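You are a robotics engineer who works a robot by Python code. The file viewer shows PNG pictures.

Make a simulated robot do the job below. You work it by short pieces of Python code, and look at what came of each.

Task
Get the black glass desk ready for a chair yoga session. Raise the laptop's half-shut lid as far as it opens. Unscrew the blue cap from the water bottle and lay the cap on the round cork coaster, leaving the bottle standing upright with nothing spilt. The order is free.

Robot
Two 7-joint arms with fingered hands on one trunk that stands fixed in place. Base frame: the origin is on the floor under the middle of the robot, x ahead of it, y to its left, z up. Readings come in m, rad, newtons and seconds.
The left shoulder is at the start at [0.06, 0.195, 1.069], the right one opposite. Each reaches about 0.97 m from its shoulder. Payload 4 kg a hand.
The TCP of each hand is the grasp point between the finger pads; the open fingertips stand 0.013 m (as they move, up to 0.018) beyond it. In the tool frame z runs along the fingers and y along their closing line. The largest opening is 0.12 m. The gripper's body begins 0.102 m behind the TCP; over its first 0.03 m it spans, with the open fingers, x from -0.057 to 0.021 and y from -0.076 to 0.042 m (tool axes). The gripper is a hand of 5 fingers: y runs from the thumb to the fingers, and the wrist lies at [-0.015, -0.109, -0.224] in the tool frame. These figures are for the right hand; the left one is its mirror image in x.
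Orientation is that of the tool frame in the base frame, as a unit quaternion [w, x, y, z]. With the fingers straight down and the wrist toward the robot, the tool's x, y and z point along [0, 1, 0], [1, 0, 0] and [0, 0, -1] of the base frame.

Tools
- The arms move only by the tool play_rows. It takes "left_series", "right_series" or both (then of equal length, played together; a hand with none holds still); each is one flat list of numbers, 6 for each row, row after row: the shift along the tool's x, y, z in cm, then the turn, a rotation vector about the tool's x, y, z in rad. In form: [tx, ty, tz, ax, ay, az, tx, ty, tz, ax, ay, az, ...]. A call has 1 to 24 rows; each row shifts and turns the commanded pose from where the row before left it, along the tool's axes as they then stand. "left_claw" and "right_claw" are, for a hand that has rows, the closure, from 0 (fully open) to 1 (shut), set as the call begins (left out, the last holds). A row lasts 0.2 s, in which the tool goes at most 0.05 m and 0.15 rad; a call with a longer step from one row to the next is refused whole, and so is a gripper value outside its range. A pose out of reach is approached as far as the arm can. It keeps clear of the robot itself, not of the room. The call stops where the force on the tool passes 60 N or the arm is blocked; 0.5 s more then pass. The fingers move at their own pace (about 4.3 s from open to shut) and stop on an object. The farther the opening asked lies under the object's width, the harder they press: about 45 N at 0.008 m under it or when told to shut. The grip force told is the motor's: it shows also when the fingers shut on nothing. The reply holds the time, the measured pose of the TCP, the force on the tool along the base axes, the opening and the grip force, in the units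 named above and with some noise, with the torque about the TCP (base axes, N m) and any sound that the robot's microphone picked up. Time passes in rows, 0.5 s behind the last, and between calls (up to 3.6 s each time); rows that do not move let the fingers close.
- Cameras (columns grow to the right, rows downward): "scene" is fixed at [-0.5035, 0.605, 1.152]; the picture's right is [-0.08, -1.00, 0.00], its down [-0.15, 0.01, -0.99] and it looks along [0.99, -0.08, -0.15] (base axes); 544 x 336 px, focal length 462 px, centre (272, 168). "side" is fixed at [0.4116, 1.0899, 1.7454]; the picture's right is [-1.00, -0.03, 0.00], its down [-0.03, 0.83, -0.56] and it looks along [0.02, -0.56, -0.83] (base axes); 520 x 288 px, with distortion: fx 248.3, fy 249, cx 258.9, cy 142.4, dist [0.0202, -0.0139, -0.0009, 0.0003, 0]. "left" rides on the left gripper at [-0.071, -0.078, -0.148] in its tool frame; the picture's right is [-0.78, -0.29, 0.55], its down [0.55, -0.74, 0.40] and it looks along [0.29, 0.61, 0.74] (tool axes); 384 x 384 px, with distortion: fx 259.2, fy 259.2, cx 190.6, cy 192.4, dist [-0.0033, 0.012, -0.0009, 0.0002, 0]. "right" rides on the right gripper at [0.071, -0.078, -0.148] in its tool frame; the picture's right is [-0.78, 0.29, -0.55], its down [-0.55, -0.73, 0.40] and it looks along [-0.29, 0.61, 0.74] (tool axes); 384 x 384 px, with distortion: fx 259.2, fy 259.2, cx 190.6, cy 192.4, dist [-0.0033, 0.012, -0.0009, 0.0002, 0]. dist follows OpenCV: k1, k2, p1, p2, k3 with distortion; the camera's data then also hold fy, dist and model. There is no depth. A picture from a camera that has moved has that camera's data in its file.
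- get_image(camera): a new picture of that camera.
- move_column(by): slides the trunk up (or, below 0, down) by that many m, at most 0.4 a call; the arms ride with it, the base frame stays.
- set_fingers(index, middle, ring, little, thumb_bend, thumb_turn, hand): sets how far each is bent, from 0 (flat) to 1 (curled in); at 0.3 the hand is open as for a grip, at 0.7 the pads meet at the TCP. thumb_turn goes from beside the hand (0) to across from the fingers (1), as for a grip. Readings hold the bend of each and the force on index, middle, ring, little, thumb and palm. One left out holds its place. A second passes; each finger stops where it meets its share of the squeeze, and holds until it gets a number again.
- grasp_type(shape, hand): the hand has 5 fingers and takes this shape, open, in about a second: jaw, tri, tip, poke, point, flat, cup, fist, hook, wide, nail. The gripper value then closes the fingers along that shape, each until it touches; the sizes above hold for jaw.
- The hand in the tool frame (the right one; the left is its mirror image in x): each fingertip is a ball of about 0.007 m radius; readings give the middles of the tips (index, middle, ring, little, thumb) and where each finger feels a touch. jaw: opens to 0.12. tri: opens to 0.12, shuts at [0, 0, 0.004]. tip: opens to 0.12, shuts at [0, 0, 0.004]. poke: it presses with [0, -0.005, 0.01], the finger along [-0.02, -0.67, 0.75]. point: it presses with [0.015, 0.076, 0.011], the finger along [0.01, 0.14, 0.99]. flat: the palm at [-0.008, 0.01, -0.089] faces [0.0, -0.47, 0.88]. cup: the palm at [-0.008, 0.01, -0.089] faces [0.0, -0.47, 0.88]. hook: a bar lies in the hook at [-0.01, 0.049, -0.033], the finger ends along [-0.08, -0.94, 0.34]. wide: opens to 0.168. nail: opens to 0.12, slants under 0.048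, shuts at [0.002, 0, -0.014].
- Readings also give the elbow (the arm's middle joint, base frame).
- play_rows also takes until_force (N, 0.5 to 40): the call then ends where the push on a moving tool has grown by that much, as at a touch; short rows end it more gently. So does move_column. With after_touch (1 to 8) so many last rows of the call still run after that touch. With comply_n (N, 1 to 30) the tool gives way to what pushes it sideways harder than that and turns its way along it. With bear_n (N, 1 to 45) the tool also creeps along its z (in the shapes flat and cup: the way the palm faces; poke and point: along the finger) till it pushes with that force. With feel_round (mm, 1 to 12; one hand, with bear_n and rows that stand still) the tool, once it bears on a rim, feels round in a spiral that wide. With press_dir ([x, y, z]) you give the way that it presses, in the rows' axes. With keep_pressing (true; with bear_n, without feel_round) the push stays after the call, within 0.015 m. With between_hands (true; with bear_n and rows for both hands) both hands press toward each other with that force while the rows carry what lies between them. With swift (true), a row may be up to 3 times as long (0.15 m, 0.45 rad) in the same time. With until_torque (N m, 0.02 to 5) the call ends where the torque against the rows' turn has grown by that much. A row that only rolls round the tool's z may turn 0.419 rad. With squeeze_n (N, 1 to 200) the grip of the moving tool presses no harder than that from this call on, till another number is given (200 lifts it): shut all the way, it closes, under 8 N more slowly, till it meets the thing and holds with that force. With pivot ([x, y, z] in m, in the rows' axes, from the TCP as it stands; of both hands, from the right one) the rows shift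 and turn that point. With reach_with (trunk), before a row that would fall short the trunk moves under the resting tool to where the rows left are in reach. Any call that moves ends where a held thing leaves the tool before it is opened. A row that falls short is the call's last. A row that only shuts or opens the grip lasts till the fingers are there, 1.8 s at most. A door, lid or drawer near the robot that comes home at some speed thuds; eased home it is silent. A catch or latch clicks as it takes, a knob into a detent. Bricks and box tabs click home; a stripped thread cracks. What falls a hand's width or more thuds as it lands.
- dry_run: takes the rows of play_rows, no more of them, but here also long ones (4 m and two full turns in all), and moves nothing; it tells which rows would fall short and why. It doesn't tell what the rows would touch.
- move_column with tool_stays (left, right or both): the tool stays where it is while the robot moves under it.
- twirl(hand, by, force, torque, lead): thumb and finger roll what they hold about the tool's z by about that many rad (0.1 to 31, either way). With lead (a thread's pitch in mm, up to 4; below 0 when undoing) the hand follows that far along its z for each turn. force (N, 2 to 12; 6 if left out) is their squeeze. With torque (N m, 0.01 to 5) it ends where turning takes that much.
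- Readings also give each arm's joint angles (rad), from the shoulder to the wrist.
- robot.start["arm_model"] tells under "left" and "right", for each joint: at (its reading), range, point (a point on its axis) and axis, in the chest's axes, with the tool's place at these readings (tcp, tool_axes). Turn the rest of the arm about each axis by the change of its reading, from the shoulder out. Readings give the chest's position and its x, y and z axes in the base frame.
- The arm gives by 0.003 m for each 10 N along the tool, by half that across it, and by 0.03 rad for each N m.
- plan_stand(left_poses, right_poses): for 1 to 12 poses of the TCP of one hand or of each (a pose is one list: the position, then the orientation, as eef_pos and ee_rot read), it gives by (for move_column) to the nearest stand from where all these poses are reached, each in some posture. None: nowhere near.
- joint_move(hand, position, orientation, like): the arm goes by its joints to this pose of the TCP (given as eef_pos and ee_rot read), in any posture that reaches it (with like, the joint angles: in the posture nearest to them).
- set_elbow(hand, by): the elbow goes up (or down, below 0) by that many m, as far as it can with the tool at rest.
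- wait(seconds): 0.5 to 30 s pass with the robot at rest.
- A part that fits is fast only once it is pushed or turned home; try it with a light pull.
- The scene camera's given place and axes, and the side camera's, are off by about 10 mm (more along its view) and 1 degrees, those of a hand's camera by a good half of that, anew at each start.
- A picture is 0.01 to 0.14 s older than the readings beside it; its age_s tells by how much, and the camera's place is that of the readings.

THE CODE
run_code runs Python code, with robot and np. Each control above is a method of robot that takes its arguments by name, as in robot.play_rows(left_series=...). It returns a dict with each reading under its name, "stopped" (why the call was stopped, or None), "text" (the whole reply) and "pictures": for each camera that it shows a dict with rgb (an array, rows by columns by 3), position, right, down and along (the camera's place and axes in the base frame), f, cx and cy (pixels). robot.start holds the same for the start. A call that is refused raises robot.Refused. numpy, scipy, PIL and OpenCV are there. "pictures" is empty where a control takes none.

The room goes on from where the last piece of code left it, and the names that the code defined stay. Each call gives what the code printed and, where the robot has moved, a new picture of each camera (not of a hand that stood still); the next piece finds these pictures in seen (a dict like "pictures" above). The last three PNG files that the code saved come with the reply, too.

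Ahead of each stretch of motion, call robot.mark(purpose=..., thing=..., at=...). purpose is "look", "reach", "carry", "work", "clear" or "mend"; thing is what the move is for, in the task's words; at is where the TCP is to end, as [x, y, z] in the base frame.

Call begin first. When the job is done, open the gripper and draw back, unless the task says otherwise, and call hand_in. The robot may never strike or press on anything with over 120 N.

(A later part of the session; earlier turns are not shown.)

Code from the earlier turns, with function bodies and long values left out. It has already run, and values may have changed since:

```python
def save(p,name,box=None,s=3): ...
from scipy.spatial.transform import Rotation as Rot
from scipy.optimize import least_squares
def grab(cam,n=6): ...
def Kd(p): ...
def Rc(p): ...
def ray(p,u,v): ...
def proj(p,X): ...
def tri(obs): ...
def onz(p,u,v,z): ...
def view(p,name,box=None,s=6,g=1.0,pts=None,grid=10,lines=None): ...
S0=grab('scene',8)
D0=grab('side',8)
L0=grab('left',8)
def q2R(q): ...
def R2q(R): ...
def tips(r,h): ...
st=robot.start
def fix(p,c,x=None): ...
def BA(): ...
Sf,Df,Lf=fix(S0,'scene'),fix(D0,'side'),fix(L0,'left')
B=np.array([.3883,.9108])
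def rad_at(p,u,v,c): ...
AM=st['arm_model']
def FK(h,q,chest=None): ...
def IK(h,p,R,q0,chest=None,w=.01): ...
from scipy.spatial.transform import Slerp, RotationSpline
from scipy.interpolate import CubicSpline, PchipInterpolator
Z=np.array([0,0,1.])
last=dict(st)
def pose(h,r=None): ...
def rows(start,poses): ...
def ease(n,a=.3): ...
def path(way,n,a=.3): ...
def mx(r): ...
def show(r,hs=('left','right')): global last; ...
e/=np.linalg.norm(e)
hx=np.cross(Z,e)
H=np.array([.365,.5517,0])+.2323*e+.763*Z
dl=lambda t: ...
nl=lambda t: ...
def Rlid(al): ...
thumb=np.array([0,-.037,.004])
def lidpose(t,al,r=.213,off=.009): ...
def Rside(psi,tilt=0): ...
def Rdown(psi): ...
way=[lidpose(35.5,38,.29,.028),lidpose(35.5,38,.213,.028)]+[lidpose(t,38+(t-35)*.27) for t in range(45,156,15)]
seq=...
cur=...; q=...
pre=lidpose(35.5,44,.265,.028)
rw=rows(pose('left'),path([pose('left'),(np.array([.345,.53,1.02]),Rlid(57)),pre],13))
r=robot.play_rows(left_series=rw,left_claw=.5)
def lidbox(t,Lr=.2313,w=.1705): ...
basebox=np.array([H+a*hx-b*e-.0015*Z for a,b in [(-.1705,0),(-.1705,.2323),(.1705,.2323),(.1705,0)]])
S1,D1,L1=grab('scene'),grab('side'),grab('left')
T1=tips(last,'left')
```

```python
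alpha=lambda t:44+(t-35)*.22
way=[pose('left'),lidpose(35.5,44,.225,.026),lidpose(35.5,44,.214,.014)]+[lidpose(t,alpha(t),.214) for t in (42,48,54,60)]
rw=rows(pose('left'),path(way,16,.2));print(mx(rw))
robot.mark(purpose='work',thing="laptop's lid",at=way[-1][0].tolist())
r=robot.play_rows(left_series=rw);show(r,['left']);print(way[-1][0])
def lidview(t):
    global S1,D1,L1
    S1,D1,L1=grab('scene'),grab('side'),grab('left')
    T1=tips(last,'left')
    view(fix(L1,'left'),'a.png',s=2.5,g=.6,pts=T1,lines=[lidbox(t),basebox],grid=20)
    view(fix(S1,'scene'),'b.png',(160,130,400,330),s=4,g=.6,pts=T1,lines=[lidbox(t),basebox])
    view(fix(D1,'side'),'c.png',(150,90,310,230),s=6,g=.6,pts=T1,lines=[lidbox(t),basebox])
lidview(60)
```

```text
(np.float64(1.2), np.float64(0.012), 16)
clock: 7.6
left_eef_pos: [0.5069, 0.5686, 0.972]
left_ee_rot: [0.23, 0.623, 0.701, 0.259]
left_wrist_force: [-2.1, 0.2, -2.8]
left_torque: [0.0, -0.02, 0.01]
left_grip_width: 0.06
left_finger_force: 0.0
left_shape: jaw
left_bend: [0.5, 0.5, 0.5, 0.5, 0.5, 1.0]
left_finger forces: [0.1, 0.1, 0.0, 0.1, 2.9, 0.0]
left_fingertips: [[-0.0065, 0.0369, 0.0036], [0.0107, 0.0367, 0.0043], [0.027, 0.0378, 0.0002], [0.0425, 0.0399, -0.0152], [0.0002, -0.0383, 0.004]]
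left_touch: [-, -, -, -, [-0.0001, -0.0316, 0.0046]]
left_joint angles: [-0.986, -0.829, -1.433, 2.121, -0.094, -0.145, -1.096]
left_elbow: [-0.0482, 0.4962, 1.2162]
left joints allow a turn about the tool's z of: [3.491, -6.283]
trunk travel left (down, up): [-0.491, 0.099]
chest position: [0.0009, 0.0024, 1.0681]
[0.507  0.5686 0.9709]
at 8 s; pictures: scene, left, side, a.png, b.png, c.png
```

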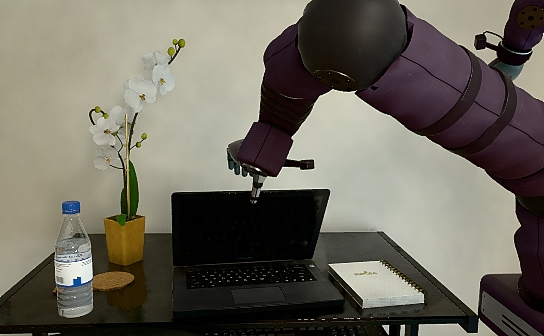

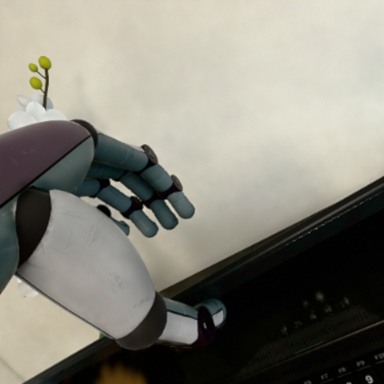

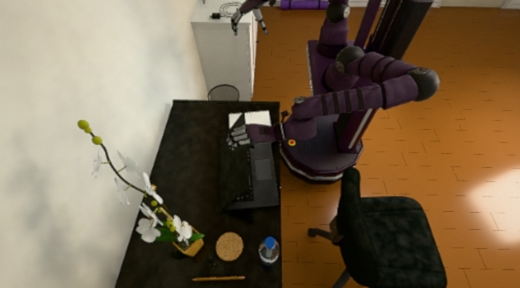

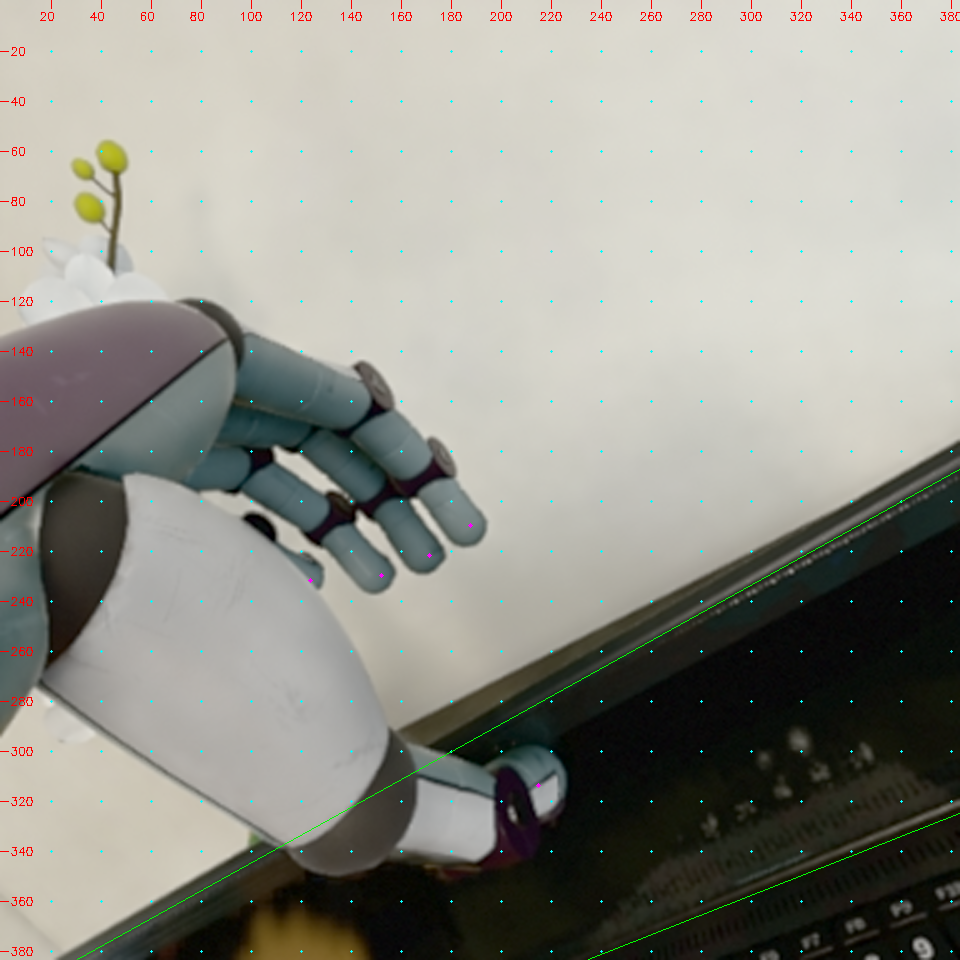

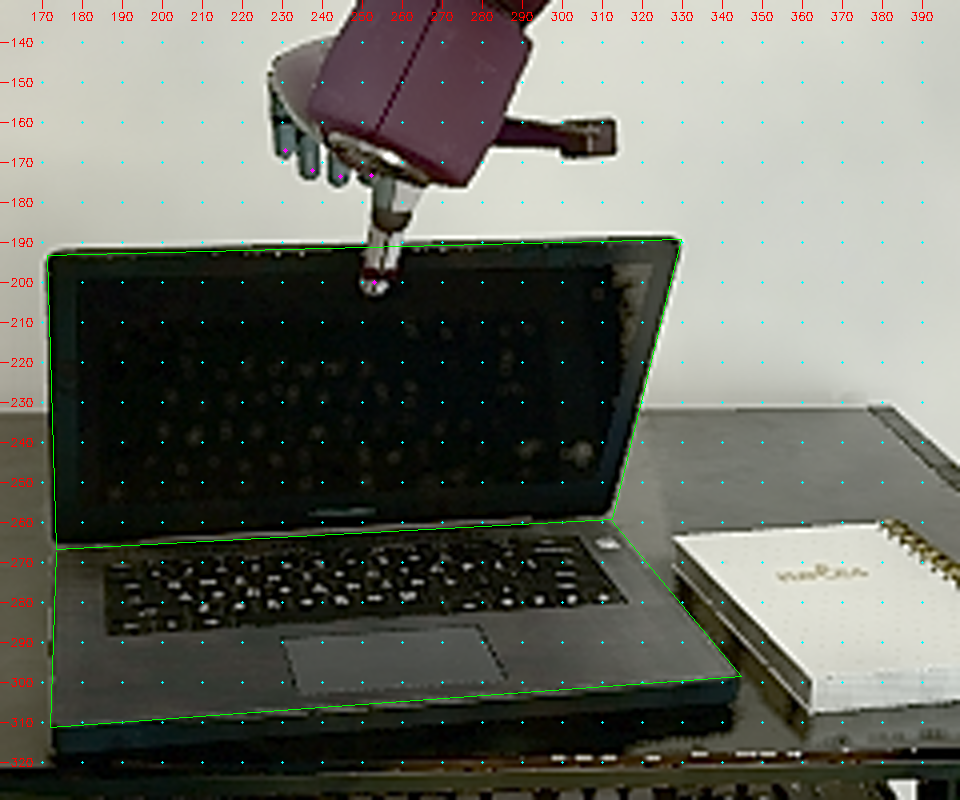

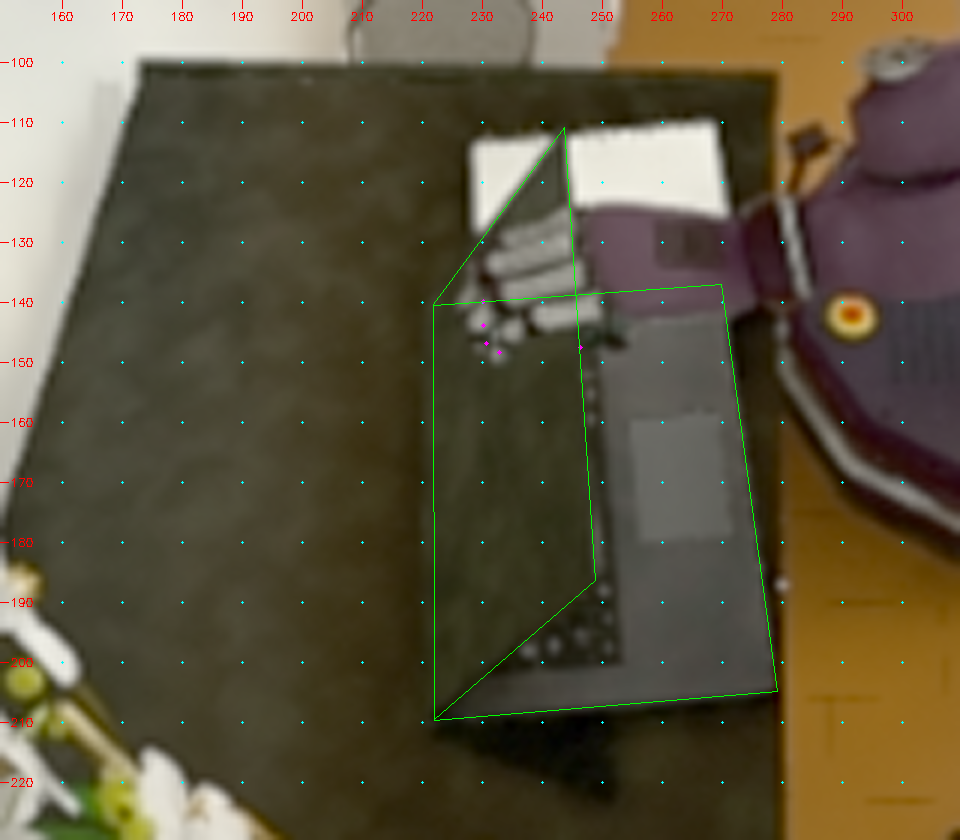

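```python
way=[pose('left')]+[lidpose(t,alpha(t),.214) for t in range(66,109,6)]
rw=rows(pose('left'),path(way,15,.2));print(mx(rw))
robot.mark(purpose='work',thing="laptop's lid",at=lidpose(132,alpha(132),.214)[0].tolist())
r=robot.play_rows(left_series=rw);show(r,['left'])
if r['stopped'] is None and r['left_finger forces'][4]<4:
    rw=rows(pose('left'),[lidpose(t,alpha(t),.214) for t in np.linspace(108,132,21)[1:]]);print(mx(rw))
    r=robot.play_rows(left_series=rw,until_force=2.0);show(r,['left'])
def lidang():
    v=tips(last,'left')[4]-H; rr=np.hypot(v@e,v[2]); return np.degrees(np.arctan2(v[2],-v@e)+np.arcsin(.009/rr)),rr
print(lidang());lidview(lidang()[0])
```

```text
(np.float64(1.43), np.float64(0.014), 15)
clock: 11.1
left_eef_pos: [0.6819, 0.5896, 0.9906]
left_ee_rot: [0.171, 0.641, 0.723, 0.192]
left_wrist_force: [-2.2, -0.1, 0.0]
left_torque: [0.02, 0.05, -0.01]
left_grip_width: 0.0602
left_finger_force: 0.1
left_shape: jaw
left_bend: [0.5, 0.5, 0.5, 0.5, 0.5, 1.0]
left_finger forces: [0.0, 0.0, 0.1, 0.0, 2.0, 0.1]
left_fingertips: [[-0.0065, 0.0369, 0.0036], [0.0107, 0.0367, 0.0043], [0.027, 0.0378, 0.0002], [0.0425, 0.0399, -0.0152], [0.0002, -0.0383, 0.004]]
left_touch: [-, -, -, -, [-0.0001, -0.0324, 0.0085]]
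left_joint angles: [-1.988, -0.543, -2.313, 1.504, 0.037, 0.047, -0.822]
left_elbow: [0.1684, 0.4564, 1.2775]
left joints allow a turn about the tool's z of: [1.396, -0.175]
trunk travel left (down, up): [-0.491, 0.099]
chest position: [0.0016, 0.0019, 1.0691]
(np.float64(0.52), np.float64(0.005), 20)
clock: 15.9
left_eef_pos: [0.7613, 0.5992, 0.9501]
left_ee_rot: [0.142, 0.649, 0.73, 0.161]
left_wrist_force: [-0.6, -0.7, 1.7]
left_torque: [0.01, 0.05, 0.04]
left_grip_width: 0.0607
left_finger_force: 0.0
left_shape: jaw
left_bend: [0.5, 0.5, 0.5, 0.5, 0.5, 1.0]
left_finger forces: [0.1, 0.0, 0.0, 0.0, 1.6, 0.0]
left_fingertips: [[-0.0065, 0.0369, 0.0036], [0.0107, 0.0367, 0.0043], [0.027, 0.0378, 0.0002], [0.0425, 0.0399, -0.0152], [0.0002, -0.0383, 0.004]]
left_touch: [-, -, -, -, [-0.0008, -0.0364, 0.0097]]
left_joint angles: [-2.255, -0.766, -2.505, 1.246, -0.686, 0.12, -0.134]
left_elbow: [0.2457, 0.4529, 1.2205]
left joints allow a turn about the tool's z of: [0.698, 0.0]
trunk travel left (down, up): [-0.491, 0.099]
chest position: [0.0019, 0.0018, 1.0689]
stopped in row 20 (left hand): the force on the tool changed by as much as was asked; the commanded pose now lies on the row's line, as far along as the tool got
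(np.float64(131.02847953012974), np.float64(0.21427376969458353))
at 16 s; pictures: scene, left, side, a.png, b.png, c.png
```

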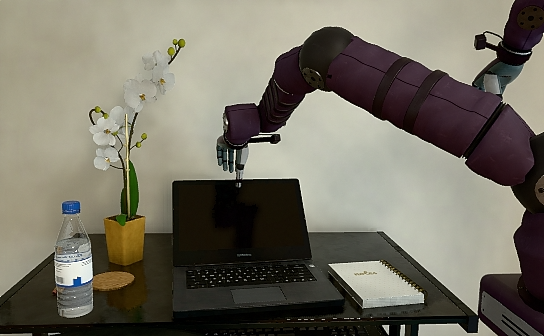

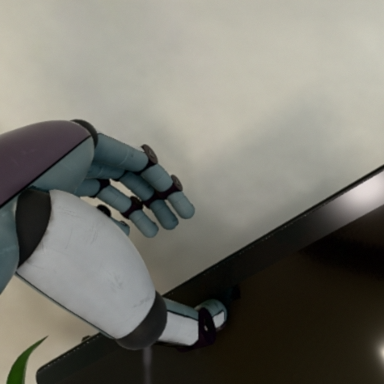

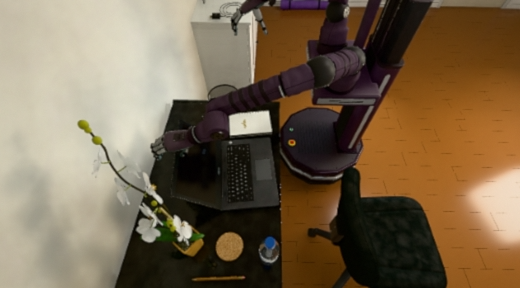

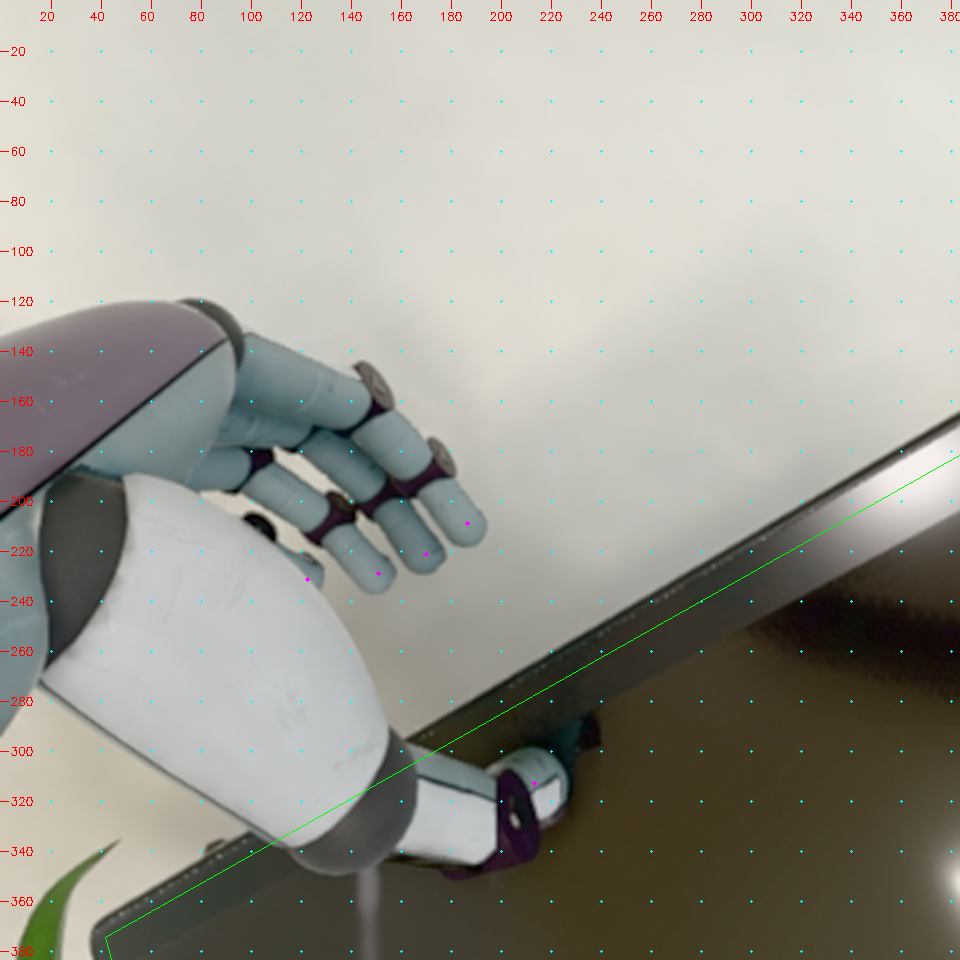

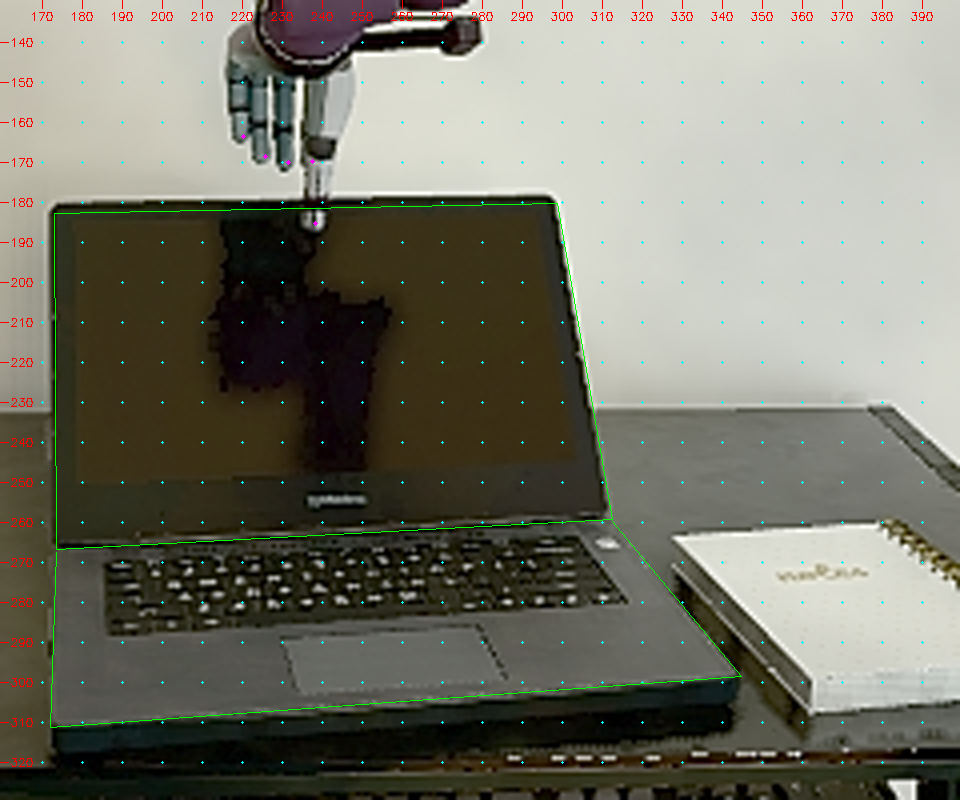

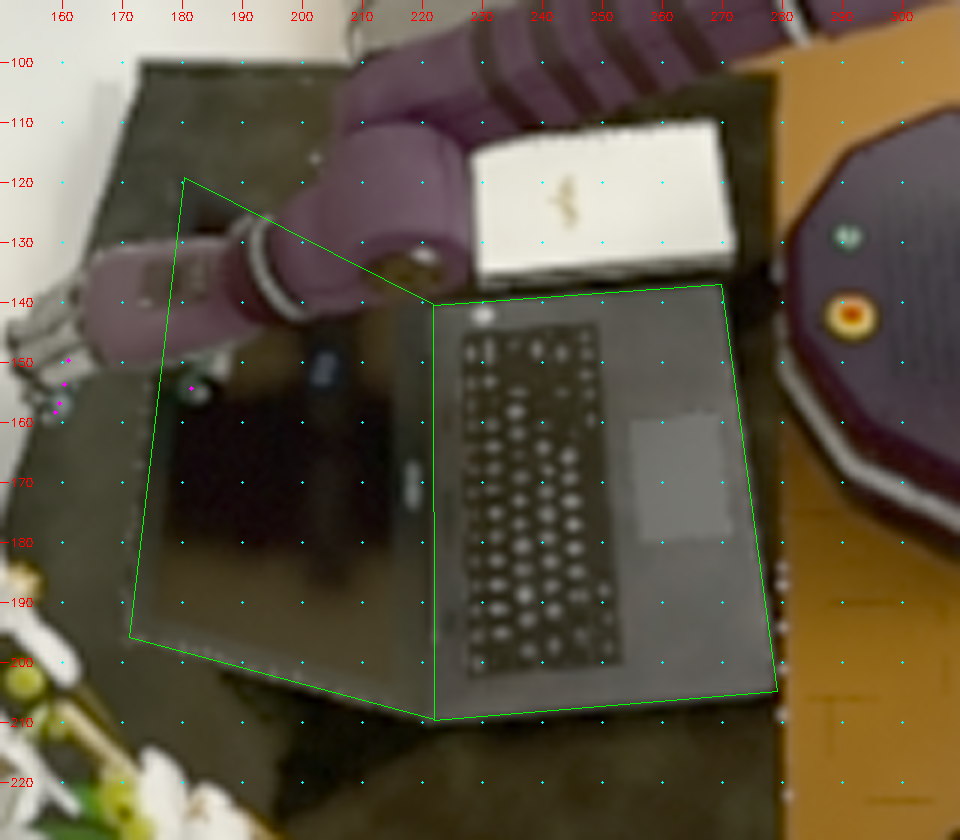

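```python
Sprev=S1
rw=rows(pose('left'),[lidpose(t,alpha(t),.214) for t in np.linspace(131,139,11)[1:]]);print(mx(rw))
robot.mark(purpose='work',thing="laptop's lid",at=lidpose(139,alpha(139),.214)[0].tolist())
r=robot.play_rows(left_series=rw,until_force=2.0);show(r,['left'])
print(lidang());lidview(lidang()[0])
```

```text
(np.float64(0.31), np.float64(0.003), 10)
clock: 17.0
left_eef_pos: [0.7611, 0.5991, 0.9499]
left_ee_rot: [0.142, 0.649, 0.73, 0.16]
left_wrist_force: [-1.8, -0.7, 1.7]
left_torque: [-0.02, 0.06, -0.02]
left_grip_width: 0.0604
left_finger_force: 0.0
left_shape: jaw
left_bend: [0.5, 0.5, 0.5, 0.5, 0.5, 1.0]
left_finger forces: [0.0, 0.0, 0.0, 0.0, 2.1, 0.1]
left_fingertips: [[-0.0065, 0.0369, 0.0036], [0.0107, 0.0367, 0.0043], [0.027, 0.0378, 0.0002], [0.0425, 0.0399, -0.0152], [0.0002, -0.0383, 0.004]]
left_touch: [-, -, -, -, [0.0014, -0.0371, 0.011]]
left_joint angles: [-2.257, -0.766, -2.506, 1.246, -0.684, 0.12, -0.134]
left_elbow: [0.2457, 0.4529, 1.2205]
left joints allow a turn about the tool's z of: [0.698, 0.0]
trunk travel left (down, up): [-0.49, 0.1]
chest position: [0.0019, 0.0017, 1.0689]
stopped in row 3 (left hand): the force on the tool changed by as much as was asked; the commanded pose now lies on the row's line, as far along as the tool got
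(np.float64(131.00687810276958), np.float64(0.21400586090751578))
at 17 s; pictures: scene, side, a.png, b.png, c.png
```

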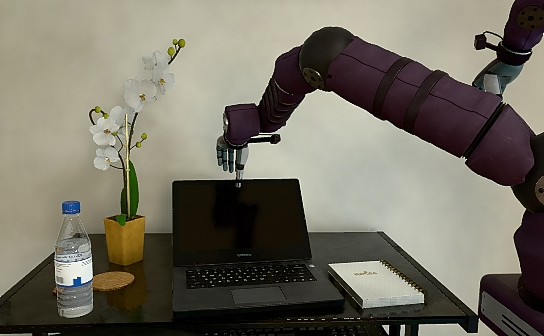

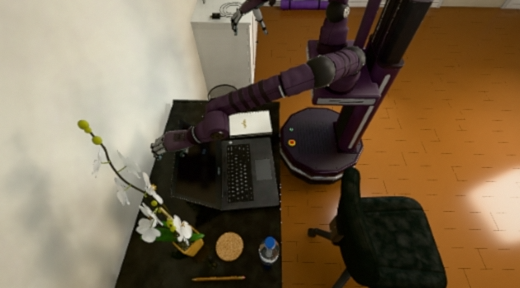

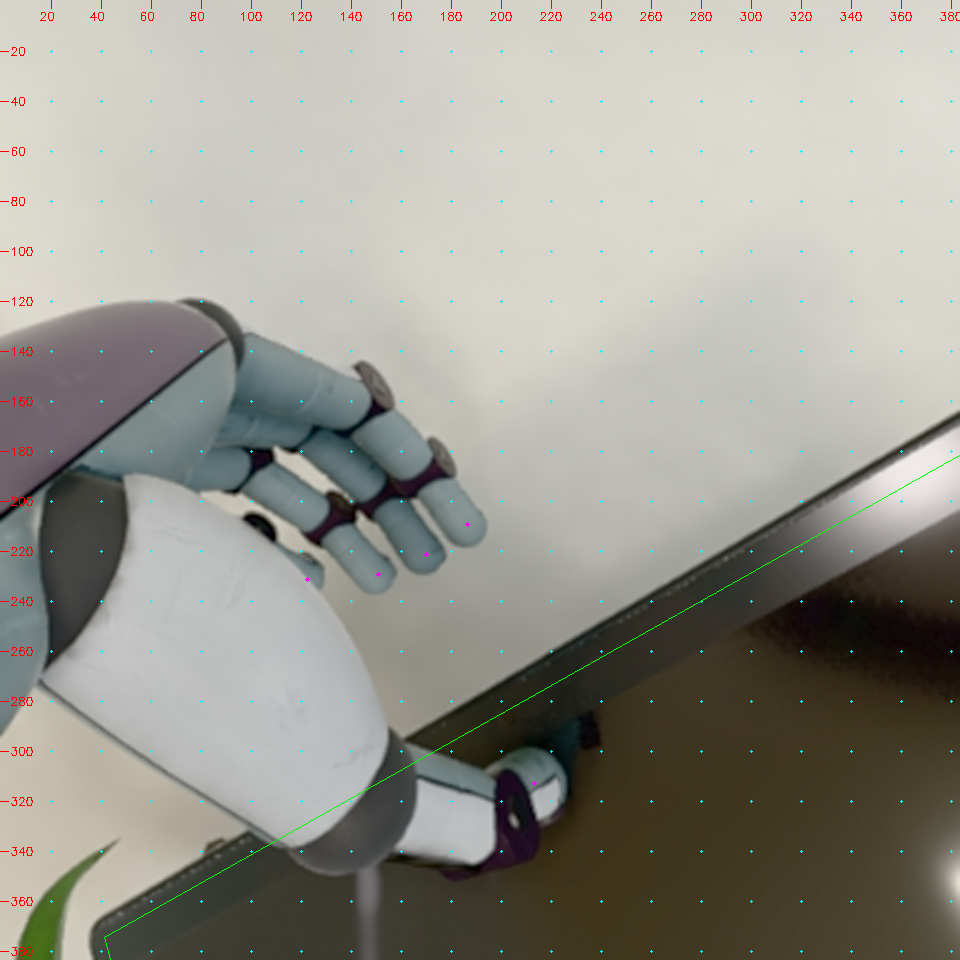

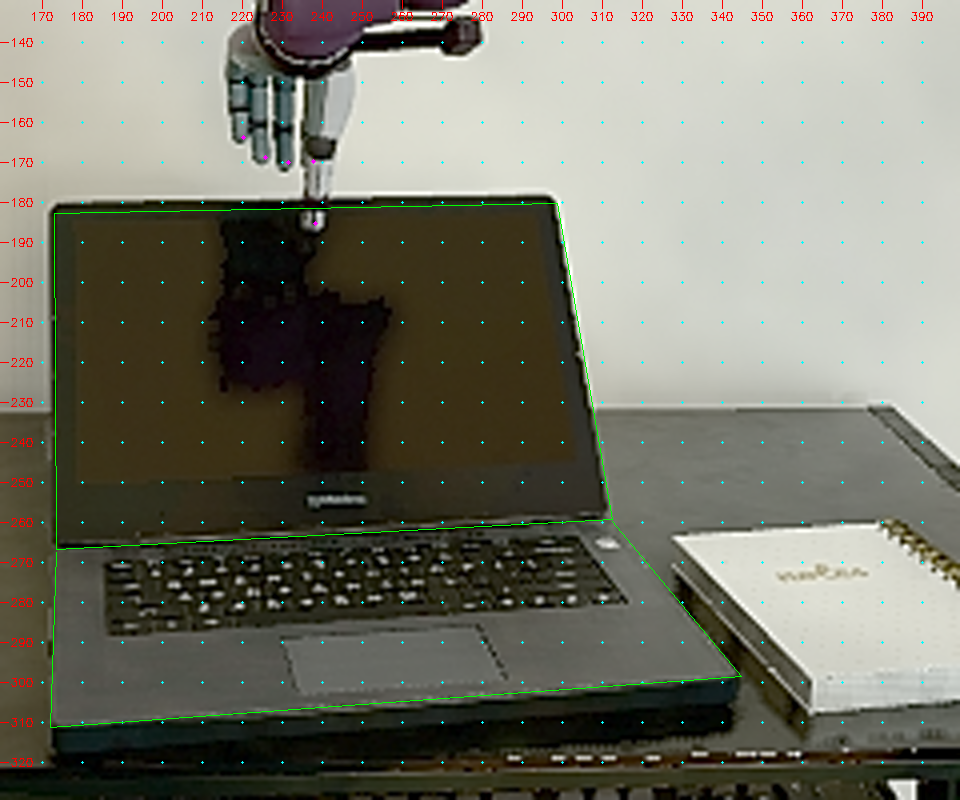

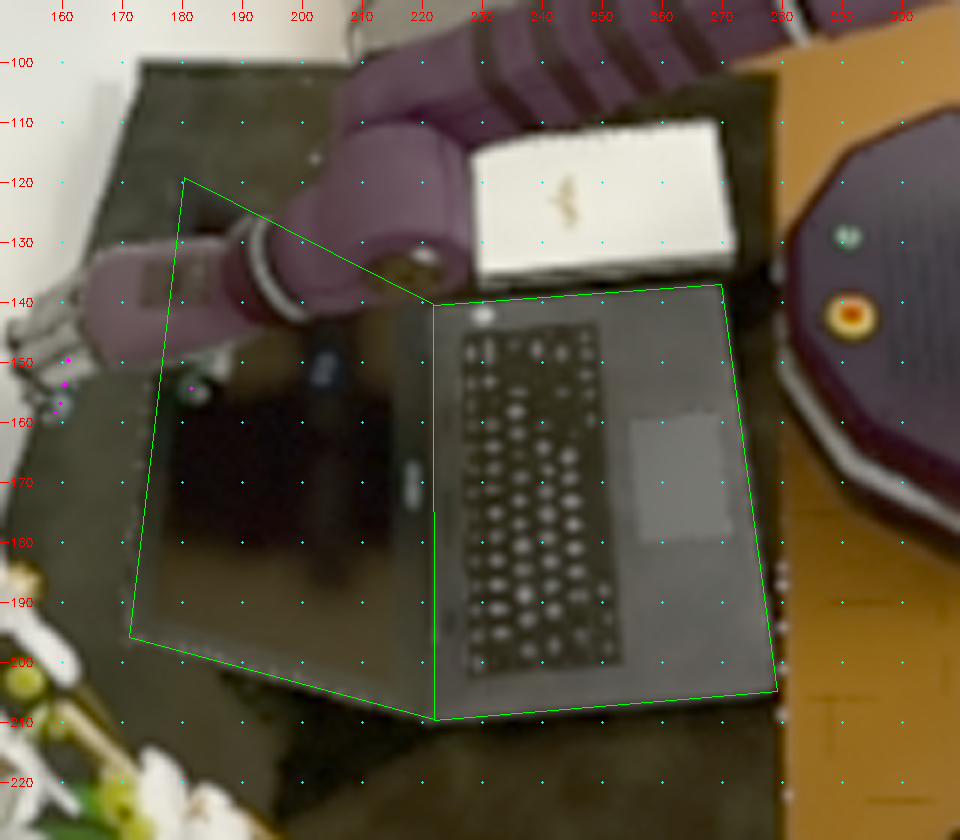

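```python
def handpts(h,p,R):
    pts=[]
    for x in (-.007,.011,.028,.045):
        for y,z in [(.067,.005),(.073,-.02),(.075,-.04),(.05,-.07),(.025,-.095),(-.01,-.12)]: pts.append([x,y,z,.012])
    for y,z,rr in [(-.067,0,.01),(-.062,-.03,.011),(-.05,-.06,.018),(-.04,-.09,.022)]: pts.append([-.003,y,z,rr])
    pts+=[[.015,-.05,-.15,.04],[.015,-.085,-.19,.05],[.015,-.109,-.224,.06],[-.071,-.078,-.148,.025]]
    pts=np.array(pts)
    if h=='right': pts[:,0]*=-1
    return p+pts[:,:3]@R.T,pts[:,3]
def boxd(X,c,A,hs):
    d=np.abs((X-c)@A)-hs;return np.linalg.norm(np.maximum(d,0),axis=1)+np.minimum(d.max(1),0)
def clear(h,poses,bottle=True):
    out={}
    for p,R in poses:
        X,rr=handpts(h,p,R)
        d={'lid':boxd(X,H+.118*dl(130),np.array([hx,dl(130),nl(130)]).T,np.array([.171,.118,.006])),
           'base':boxd(X,H-.116*e-.009*Z,np.array([hx,e,Z]).T,np.array([.171,.118,.009])),
           'desk':boxd(X,np.array([.626,.62,.73]),np.eye(3),np.array([.295,.49,.015])),
           'nb':boxd(X,np.array([.487,.295,.755]),np.eye(3),np.array([.115,.085,.015])),
           'chair':boxd(X,np.array([.04,.8,.6]),np.eye(3),np.array([.095,.25,.22])),
           'pot':boxd(X,np.array([.68,.88,.8]),np.eye(3),np.array([.07,.06,.065])),
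           'flower':np.min([np.linalg.norm(X-c,axis=1)-.055 for c in np.array([[.62,.904,1.08],[.69,.835,1.16],[.75,.794,1.2],[.81,.76,1.29],[.65,.91,1.0]])],0)}
        if bottle:
            zz=np.clip(X[:,2],.745,.961);d['bottle']=np.hypot(np.maximum(np.linalg.norm(X[:,:2]-B,axis=1)-np.interp(zz,[.878,.935],[.033,.016]),0),X[:,2]-zz)
        for k in d: out[k]=min(out.get(k,9),round(float((d[k]-rr).min()),3))
    return out
Rg=Rside(35)
pg=np.r_[B,.85]+.008*Rg[:,2]
ppre=pg-.075*Rg[:,2]+.015*Z
p0,R0_=pose('left')
sl=Slerp([0,1],Rot.from_matrix([R0_,Rg]))
way=[(p0,R0_),(p0+[-.04,0,.04],R0_),(np.array([.56,.65,1.0]),sl(.4).as_matrix()),(np.array([.38,.76,.93]),sl(.85).as_matrix()),(ppre+[-.005,-.03,.015],Rg),(ppre,Rg)]
pp=path(way,24,.2);rw=rows(pose('left'),pp);print(mx(rw),clear('left',pp[2:]),clear('left',[(pg,Rg)]))
print(robot.dry_run(left_series=rw)['text'])
W=np.array([.665,.285])
print(robot.plan_stand(left_poses=[[*pg,*R2q(Rg)],[*W,.87,*R2q(Rside(-25))],[.535,.882,.765,*R2q(Rdown(60))],[*W,.76,*R2q(Rdown(10))]],right_poses=[[*W,.98,*R2q(Rdown(15))],[*W,.98,*R2q(Rdown(80))],[*W,.76,*R2q(Rdown(35))]])['text'])
```

```text
(np.float64(4.07), np.float64(0.118), 24) {'lid': 0.059, 'base': 0.097, 'desk': 0.07, 'nb': 0.225, 'chair': 0.023, 'pot': 0.167, 'flower': 0.115, 'bottle': 0.044} {'lid': 0.187, 'base': 0.042, 'desk': 0.047, 'nb': 0.279, 'chair': 0.08, 'pot': 0.167, 'flower': 0.202, 'bottle': 0.021}
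every row is in reach
left fingertips at the last pose, as now bent (base frame): [[0.314, 0.903, 0.87], [0.314, 0.903, 0.853], [0.311, 0.901, 0.837], [0.297, 0.894, 0.822], [0.358, 0.842, 0.864]]
by: None
at 17 s; pictures: scene, side
```

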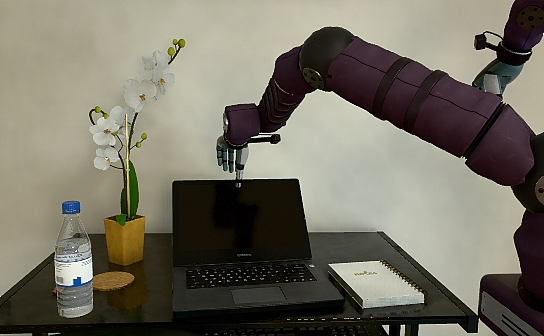

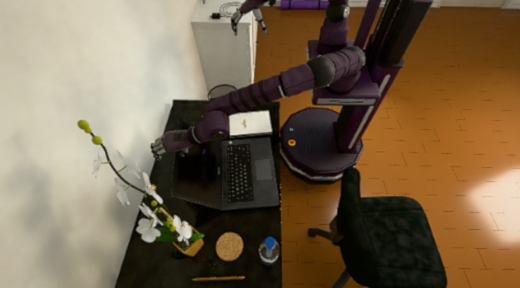

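```python
def ps(h,p,R): return robot.plan_stand(**{h+'_poses':[[*map(float,p),*R2q(R)]]})['text'].replace('\n',' ')
print('Lgrasp',ps('left',pg,Rg))
for psi in (45,60,75): print('Lcoaster',psi,ps('left',[.535,.882,.765],Rdown(psi)))
for w in [(.665,.285),(.65,.25),(.6,.3),(.55,.33)]:
    print(w,'L',[ps('left',[*w,.87],Rside(a)) for a in (-15,-30,-45)],ps('left',[*w,.76],Rdown(10)))
    print(w,'R',[ps('right',[*w,.98],Rdown(a)) for a in (-20,0,15,40,60,80,100)],ps('right',[*w,.76],Rdown(35)))
```

```text
Lgrasp by: -0.1
Lcoaster 45 by: None
Lcoaster 60 by: None
Lcoaster 75 by: None
(0.665, 0.285) L ['by: 0.0', 'by: 0.0', 'by: 0.0'] by: -0.1
(0.665, 0.285) R ['by: None', 'by: None', 'by: 0.0', 'by: 0.0', 'by: None', 'by: None', 'by: None'] by: 0.0
(0.65, 0.25) L ['by: 0.0', 'by: 0.0', 'by: 0.0'] by: -0.2
(0.65, 0.25) R ['by: 0.0', 'by: 0.0', 'by: 0.0', 'by: 0.0', 'by: 0.0', 'by: None', 'by: None'] by: 0.0
(0.6, 0.3) L ['by: 0.0', 'by: 0.0', 'by: 0.0'] by: 0.0
(0.6, 0.3) R ['by: None', 'by: 0.0', 'by: 0.0', 'by: 0.0', 'by: 0.0', 'by: 0.0', 'by: None'] by: 0.0
(0.55, 0.33) L ['by: 0.0', 'by: 0.0', 'by: 0.0'] by: 0.0
(0.55, 0.33) R ['by: 0.0', 'by: 0.0', 'by: 0.0', 'by: 0.0', 'by: 0.0', 'by: 0.0', 'by: 0.0'] by: 0.0
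at 17 s; pictures: scene, side
```

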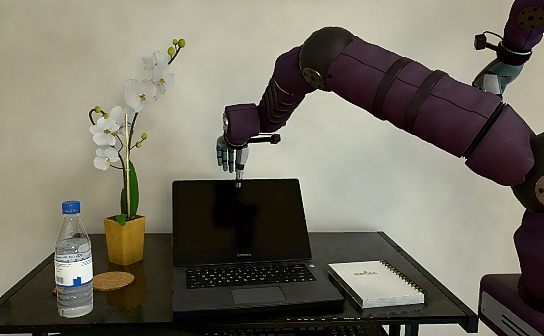

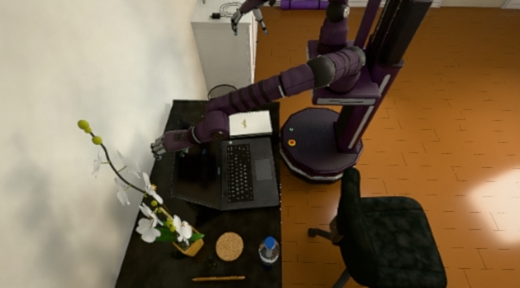

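```python
def Rlean(psi,tau): return Rdown(psi)@Rot.from_rotvec([0,np.radians(tau),0]).as_matrix()
C=np.array([.534,.8815,.749])
for tau in (-45,-35,-25,25,35,45):
    print(tau,[(psi,ps('left',C+.012*Z,Rlean(psi,tau))[4:]) for psi in ((75,90,105,120) if tau<0 else (-15,0,15,30))])
for tau in (-40,40):
  for w in [(.65,.28),(.65,.32),(.5,.3)]:
    print(tau,w,[(psi,ps('left',[*w,.76 if w[0]>.6 else .78],Rlean(psi,tau))[4:]) for psi in ((20,40,60,80) if tau<0 else (-70,-50,-30,-10,10))])
seq=way[1:]+[(pg,Rg),(pg+.05*Z,Rg),(np.array([.47,.65,.9]),Rside(10)),(np.array([.52,.4,.9]),Rside(-20)),(np.array([.6,.285,.895]),Rside(-30))]
print(robot.dry_run(left_series=rows(pose('left'),seq))['text'])
q=np.array(last['left_joint angles']);cur=pose('left')
for w in seq:
    for p,R in path([cur,w],6): q,er=IK('left',p,R,q)
    cur=w;pts=FK('left',q)[2];print(w[0],q.round(2),round(er,3),'elbow',pts[3].round(2),'w',pts[5].round(2),pts[6].round(2))
```

```text
-45 [(75, 'None'), (90, '-0.1'), (105, '-0.1'), (120, '-0.1')]
-35 [(75, 'None'), (90, '-0.1'), (105, '-0.1'), (120, '-0.1')]
-25 [(75, 'None'), (90, '-0.1'), (105, '-0.1'), (120, 'None')]
25 [(-15, 'None'), (0, 'None'), (15, 'None'), (30, 'None')]
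35 [(-15, 'None'), (0, '-0.1'), (15, '-0.1'), (30, 'None')]
45 [(-15, '-0.1'), (0, '-0.1'), (15, '-0.1'), (30, '-0.1')]
-40 (0.65, 0.28) [(20, '0.0'), (40, '0.0'), (60, '0.0'), (80, '0.0')]
-40 (0.65, 0.32) [(20, '0.0'), (40, '0.0'), (60, '0.0'), (80, '0.0')]
-40 (0.5, 0.3) [(20, '0.0'), (40, '0.0'), (60, '0.0'), (80, '0.0')]
40 (0.65, 0.28) [(-70, '0.0'), (-50, '0.0'), (-30, '0.0'), (-10, '0.0'), (10, '0.0')]
40 (0.65, 0.32) [(-70, '0.0'), (-50, '0.0'), (-30, '0.0'), (-10, '0.0'), (10, '0.0')]
40 (0.5, 0.3) [(-70, '0.0'), (-50, '0.0'), (-30, '0.0'), (-10, '0.0'), (10, '0.0')]
every row is in reach
left fingertips at the last pose, as now bent (base frame): [[0.622, 0.314, 0.9], [0.622, 0.314, 0.883], [0.619, 0.316, 0.867], [0.607, 0.326, 0.852], [0.585, 0.249, 0.894]]
[0.7211 0.5991 0.9899] [-2.15 -0.63 -2.43  1.39 -0.64  0.13 -0.14] 0.0 elbow [0.21 0.46 1.26] w [0.53 0.59 1.15] [0.59 0.6  1.11]
[0.56 0.65 1.  ] [-1.61 -0.42 -2.28  2.02 -0.37 -0.77  0.22] 0.0 elbow [0.1  0.46 1.31] w [0.33 0.57 1.05] [0.39 0.61 1.05]
[0.38 0.76 0.93] [-1.31 -0.73 -2.22  2.09 -0.22 -1.31  0.68] 0.0 elbow [0.02 0.52 1.22] w [0.22 0.57 0.91] [0.25 0.63 0.92]
[0.3284 0.8424 0.88  ] [-1.28 -0.92 -2.21  1.85 -0.18 -1.25  0.83] 0.0 elbow [0.01 0.53 1.15] w [0.21 0.63 0.87] [0.23 0.69 0.87]
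[0.3334 0.8724 0.865 ] [-1.31 -0.98 -2.23  1.72 -0.21 -1.17  0.84] 0.0 elbow [0.01 0.54 1.13] w [0.21 0.66 0.85] [0.23 0.72 0.85]
[0.3949 0.9154 0.85  ] [-1.48 -1.1  -2.23  1.43 -0.18 -1.05  0.77] 0.0 elbow [0.06 0.55 1.09] w [0.27 0.7  0.84] [0.3  0.76 0.84]
[0.3949 0.9154 0.9   ] [-1.45 -0.99 -2.19  1.5  -0.1  -1.03  0.75] 0.0 elbow [0.05 0.54 1.13] w [0.27 0.7  0.89] [0.3  0.76 0.89]
[0.47 0.65 0.9 ] [-1.4  -0.87 -2.16  2.18 -0.32 -1.29  0.76] 0.0 elbow [0.04 0.53 1.17] w [0.27 0.5  0.89] [0.32 0.56 0.89]
[0.52 0.4  0.9 ] [-1.55 -0.92 -2.2   2.5  -0.56 -1.28  0.65] 0.0 elbow [0.09 0.54 1.15] w [0.27 0.37 0.89] [0.34 0.39 0.89]
[0.6   0.285 0.895] [-1.85 -1.07 -2.19  2.38 -0.45 -1.24  0.51] 0.0 elbow [0.18 0.53 1.11] w [0.35 0.3  0.88] [0.42 0.31 0.88]
at 17 s; pictures: scene, side
```

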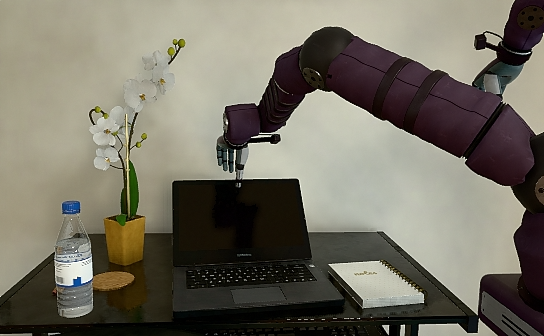

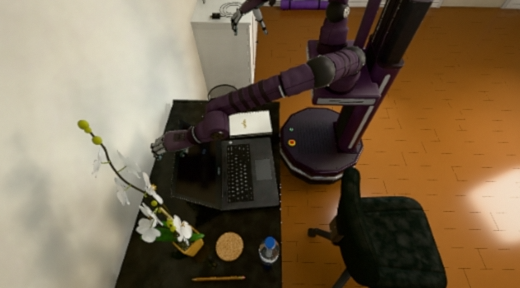

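```python
robot.mark(purpose='reach',thing="water bottle",at=pg.tolist())
r=robot.play_rows(left_series=rw,left_claw=0.0);show(r,['left']);print(ppre,R2q(Rg))
def circ(c,r,n=33,ax=Z):
    a=np.cross(ax,[0,1,0.]);a/=np.linalg.norm(a);b=np.cross(ax,a)
    t=np.linspace(0,2*np.pi,n);return np.array(c)+r*(np.outer(np.cos(t),a)+np.outer(np.sin(t),b))
def bott(base,ax=Z): return [circ(base+h*ax,r,ax=ax) for h,r in [(0,.0325),(.063,.0328),(.109,.0328),(.198,.0155),(.216,.0155)]]
S2,D2,L2=grab('scene'),grab('side'),grab('left');r2=dict(last)
T2=tips(last,'left');ln=bott(np.r_[B,.745])+[circ(C,.053),lidbox(130),basebox]
view(fix(L2,'left'),'a.png',s=3,g=.7,pts=T2,lines=ln,grid=20)
view(fix(S2,'scene'),'b.png',(0,160,350,336),s=4,g=.7,pts=T2,lines=ln)
view(fix(D2,'side'),'c.png',(200,160,360,288),s=7,g=.7,pts=T2,lines=ln)
```

```text
clock: 22.3
left_eef_pos: [0.333, 0.87, 0.8635]
left_ee_rot: [0.675, -0.212, 0.674, 0.213]
left_wrist_force: [-0.2, -0.6, -0.2]
left_torque: [0.0, 0.06, 0.0]
left_grip_width: 0.1135
left_finger_force: 0.1
left_shape: jaw
left_bend: [0.3, 0.3, 0.3, 0.31, 0.15, 0.97]
left_finger forces: [0.0, 0.0, 0.1, 0.1, 0.0, 0.0]
left_fingertips: [[-0.0057, 0.0674, 0.0047], [0.0113, 0.0666, 0.0038], [0.0281, 0.0677, 0.0], [0.0432, 0.0675, -0.0187], [0.0002, -0.0677, 0.0004]]
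left_joint angles: [-1.185, -1.107, -2.019, 1.747, -0.279, -1.133, 0.667]
left_elbow: [-0.0289, 0.5371, 1.0941]
left joints allow a turn about the tool's z of: [4.538, -3.665]
trunk travel left (down, up): [-0.49, 0.1]
chest position: [0.0011, 0.0023, 1.0693]
[0.3334 0.8724 0.865 ] [0.6743797232066278, -0.21263110997159385, 0.6743797232066278, 0.21263110997159385]
at 23 s; pictures: scene, left, side, a.png, b.png, c.png
```

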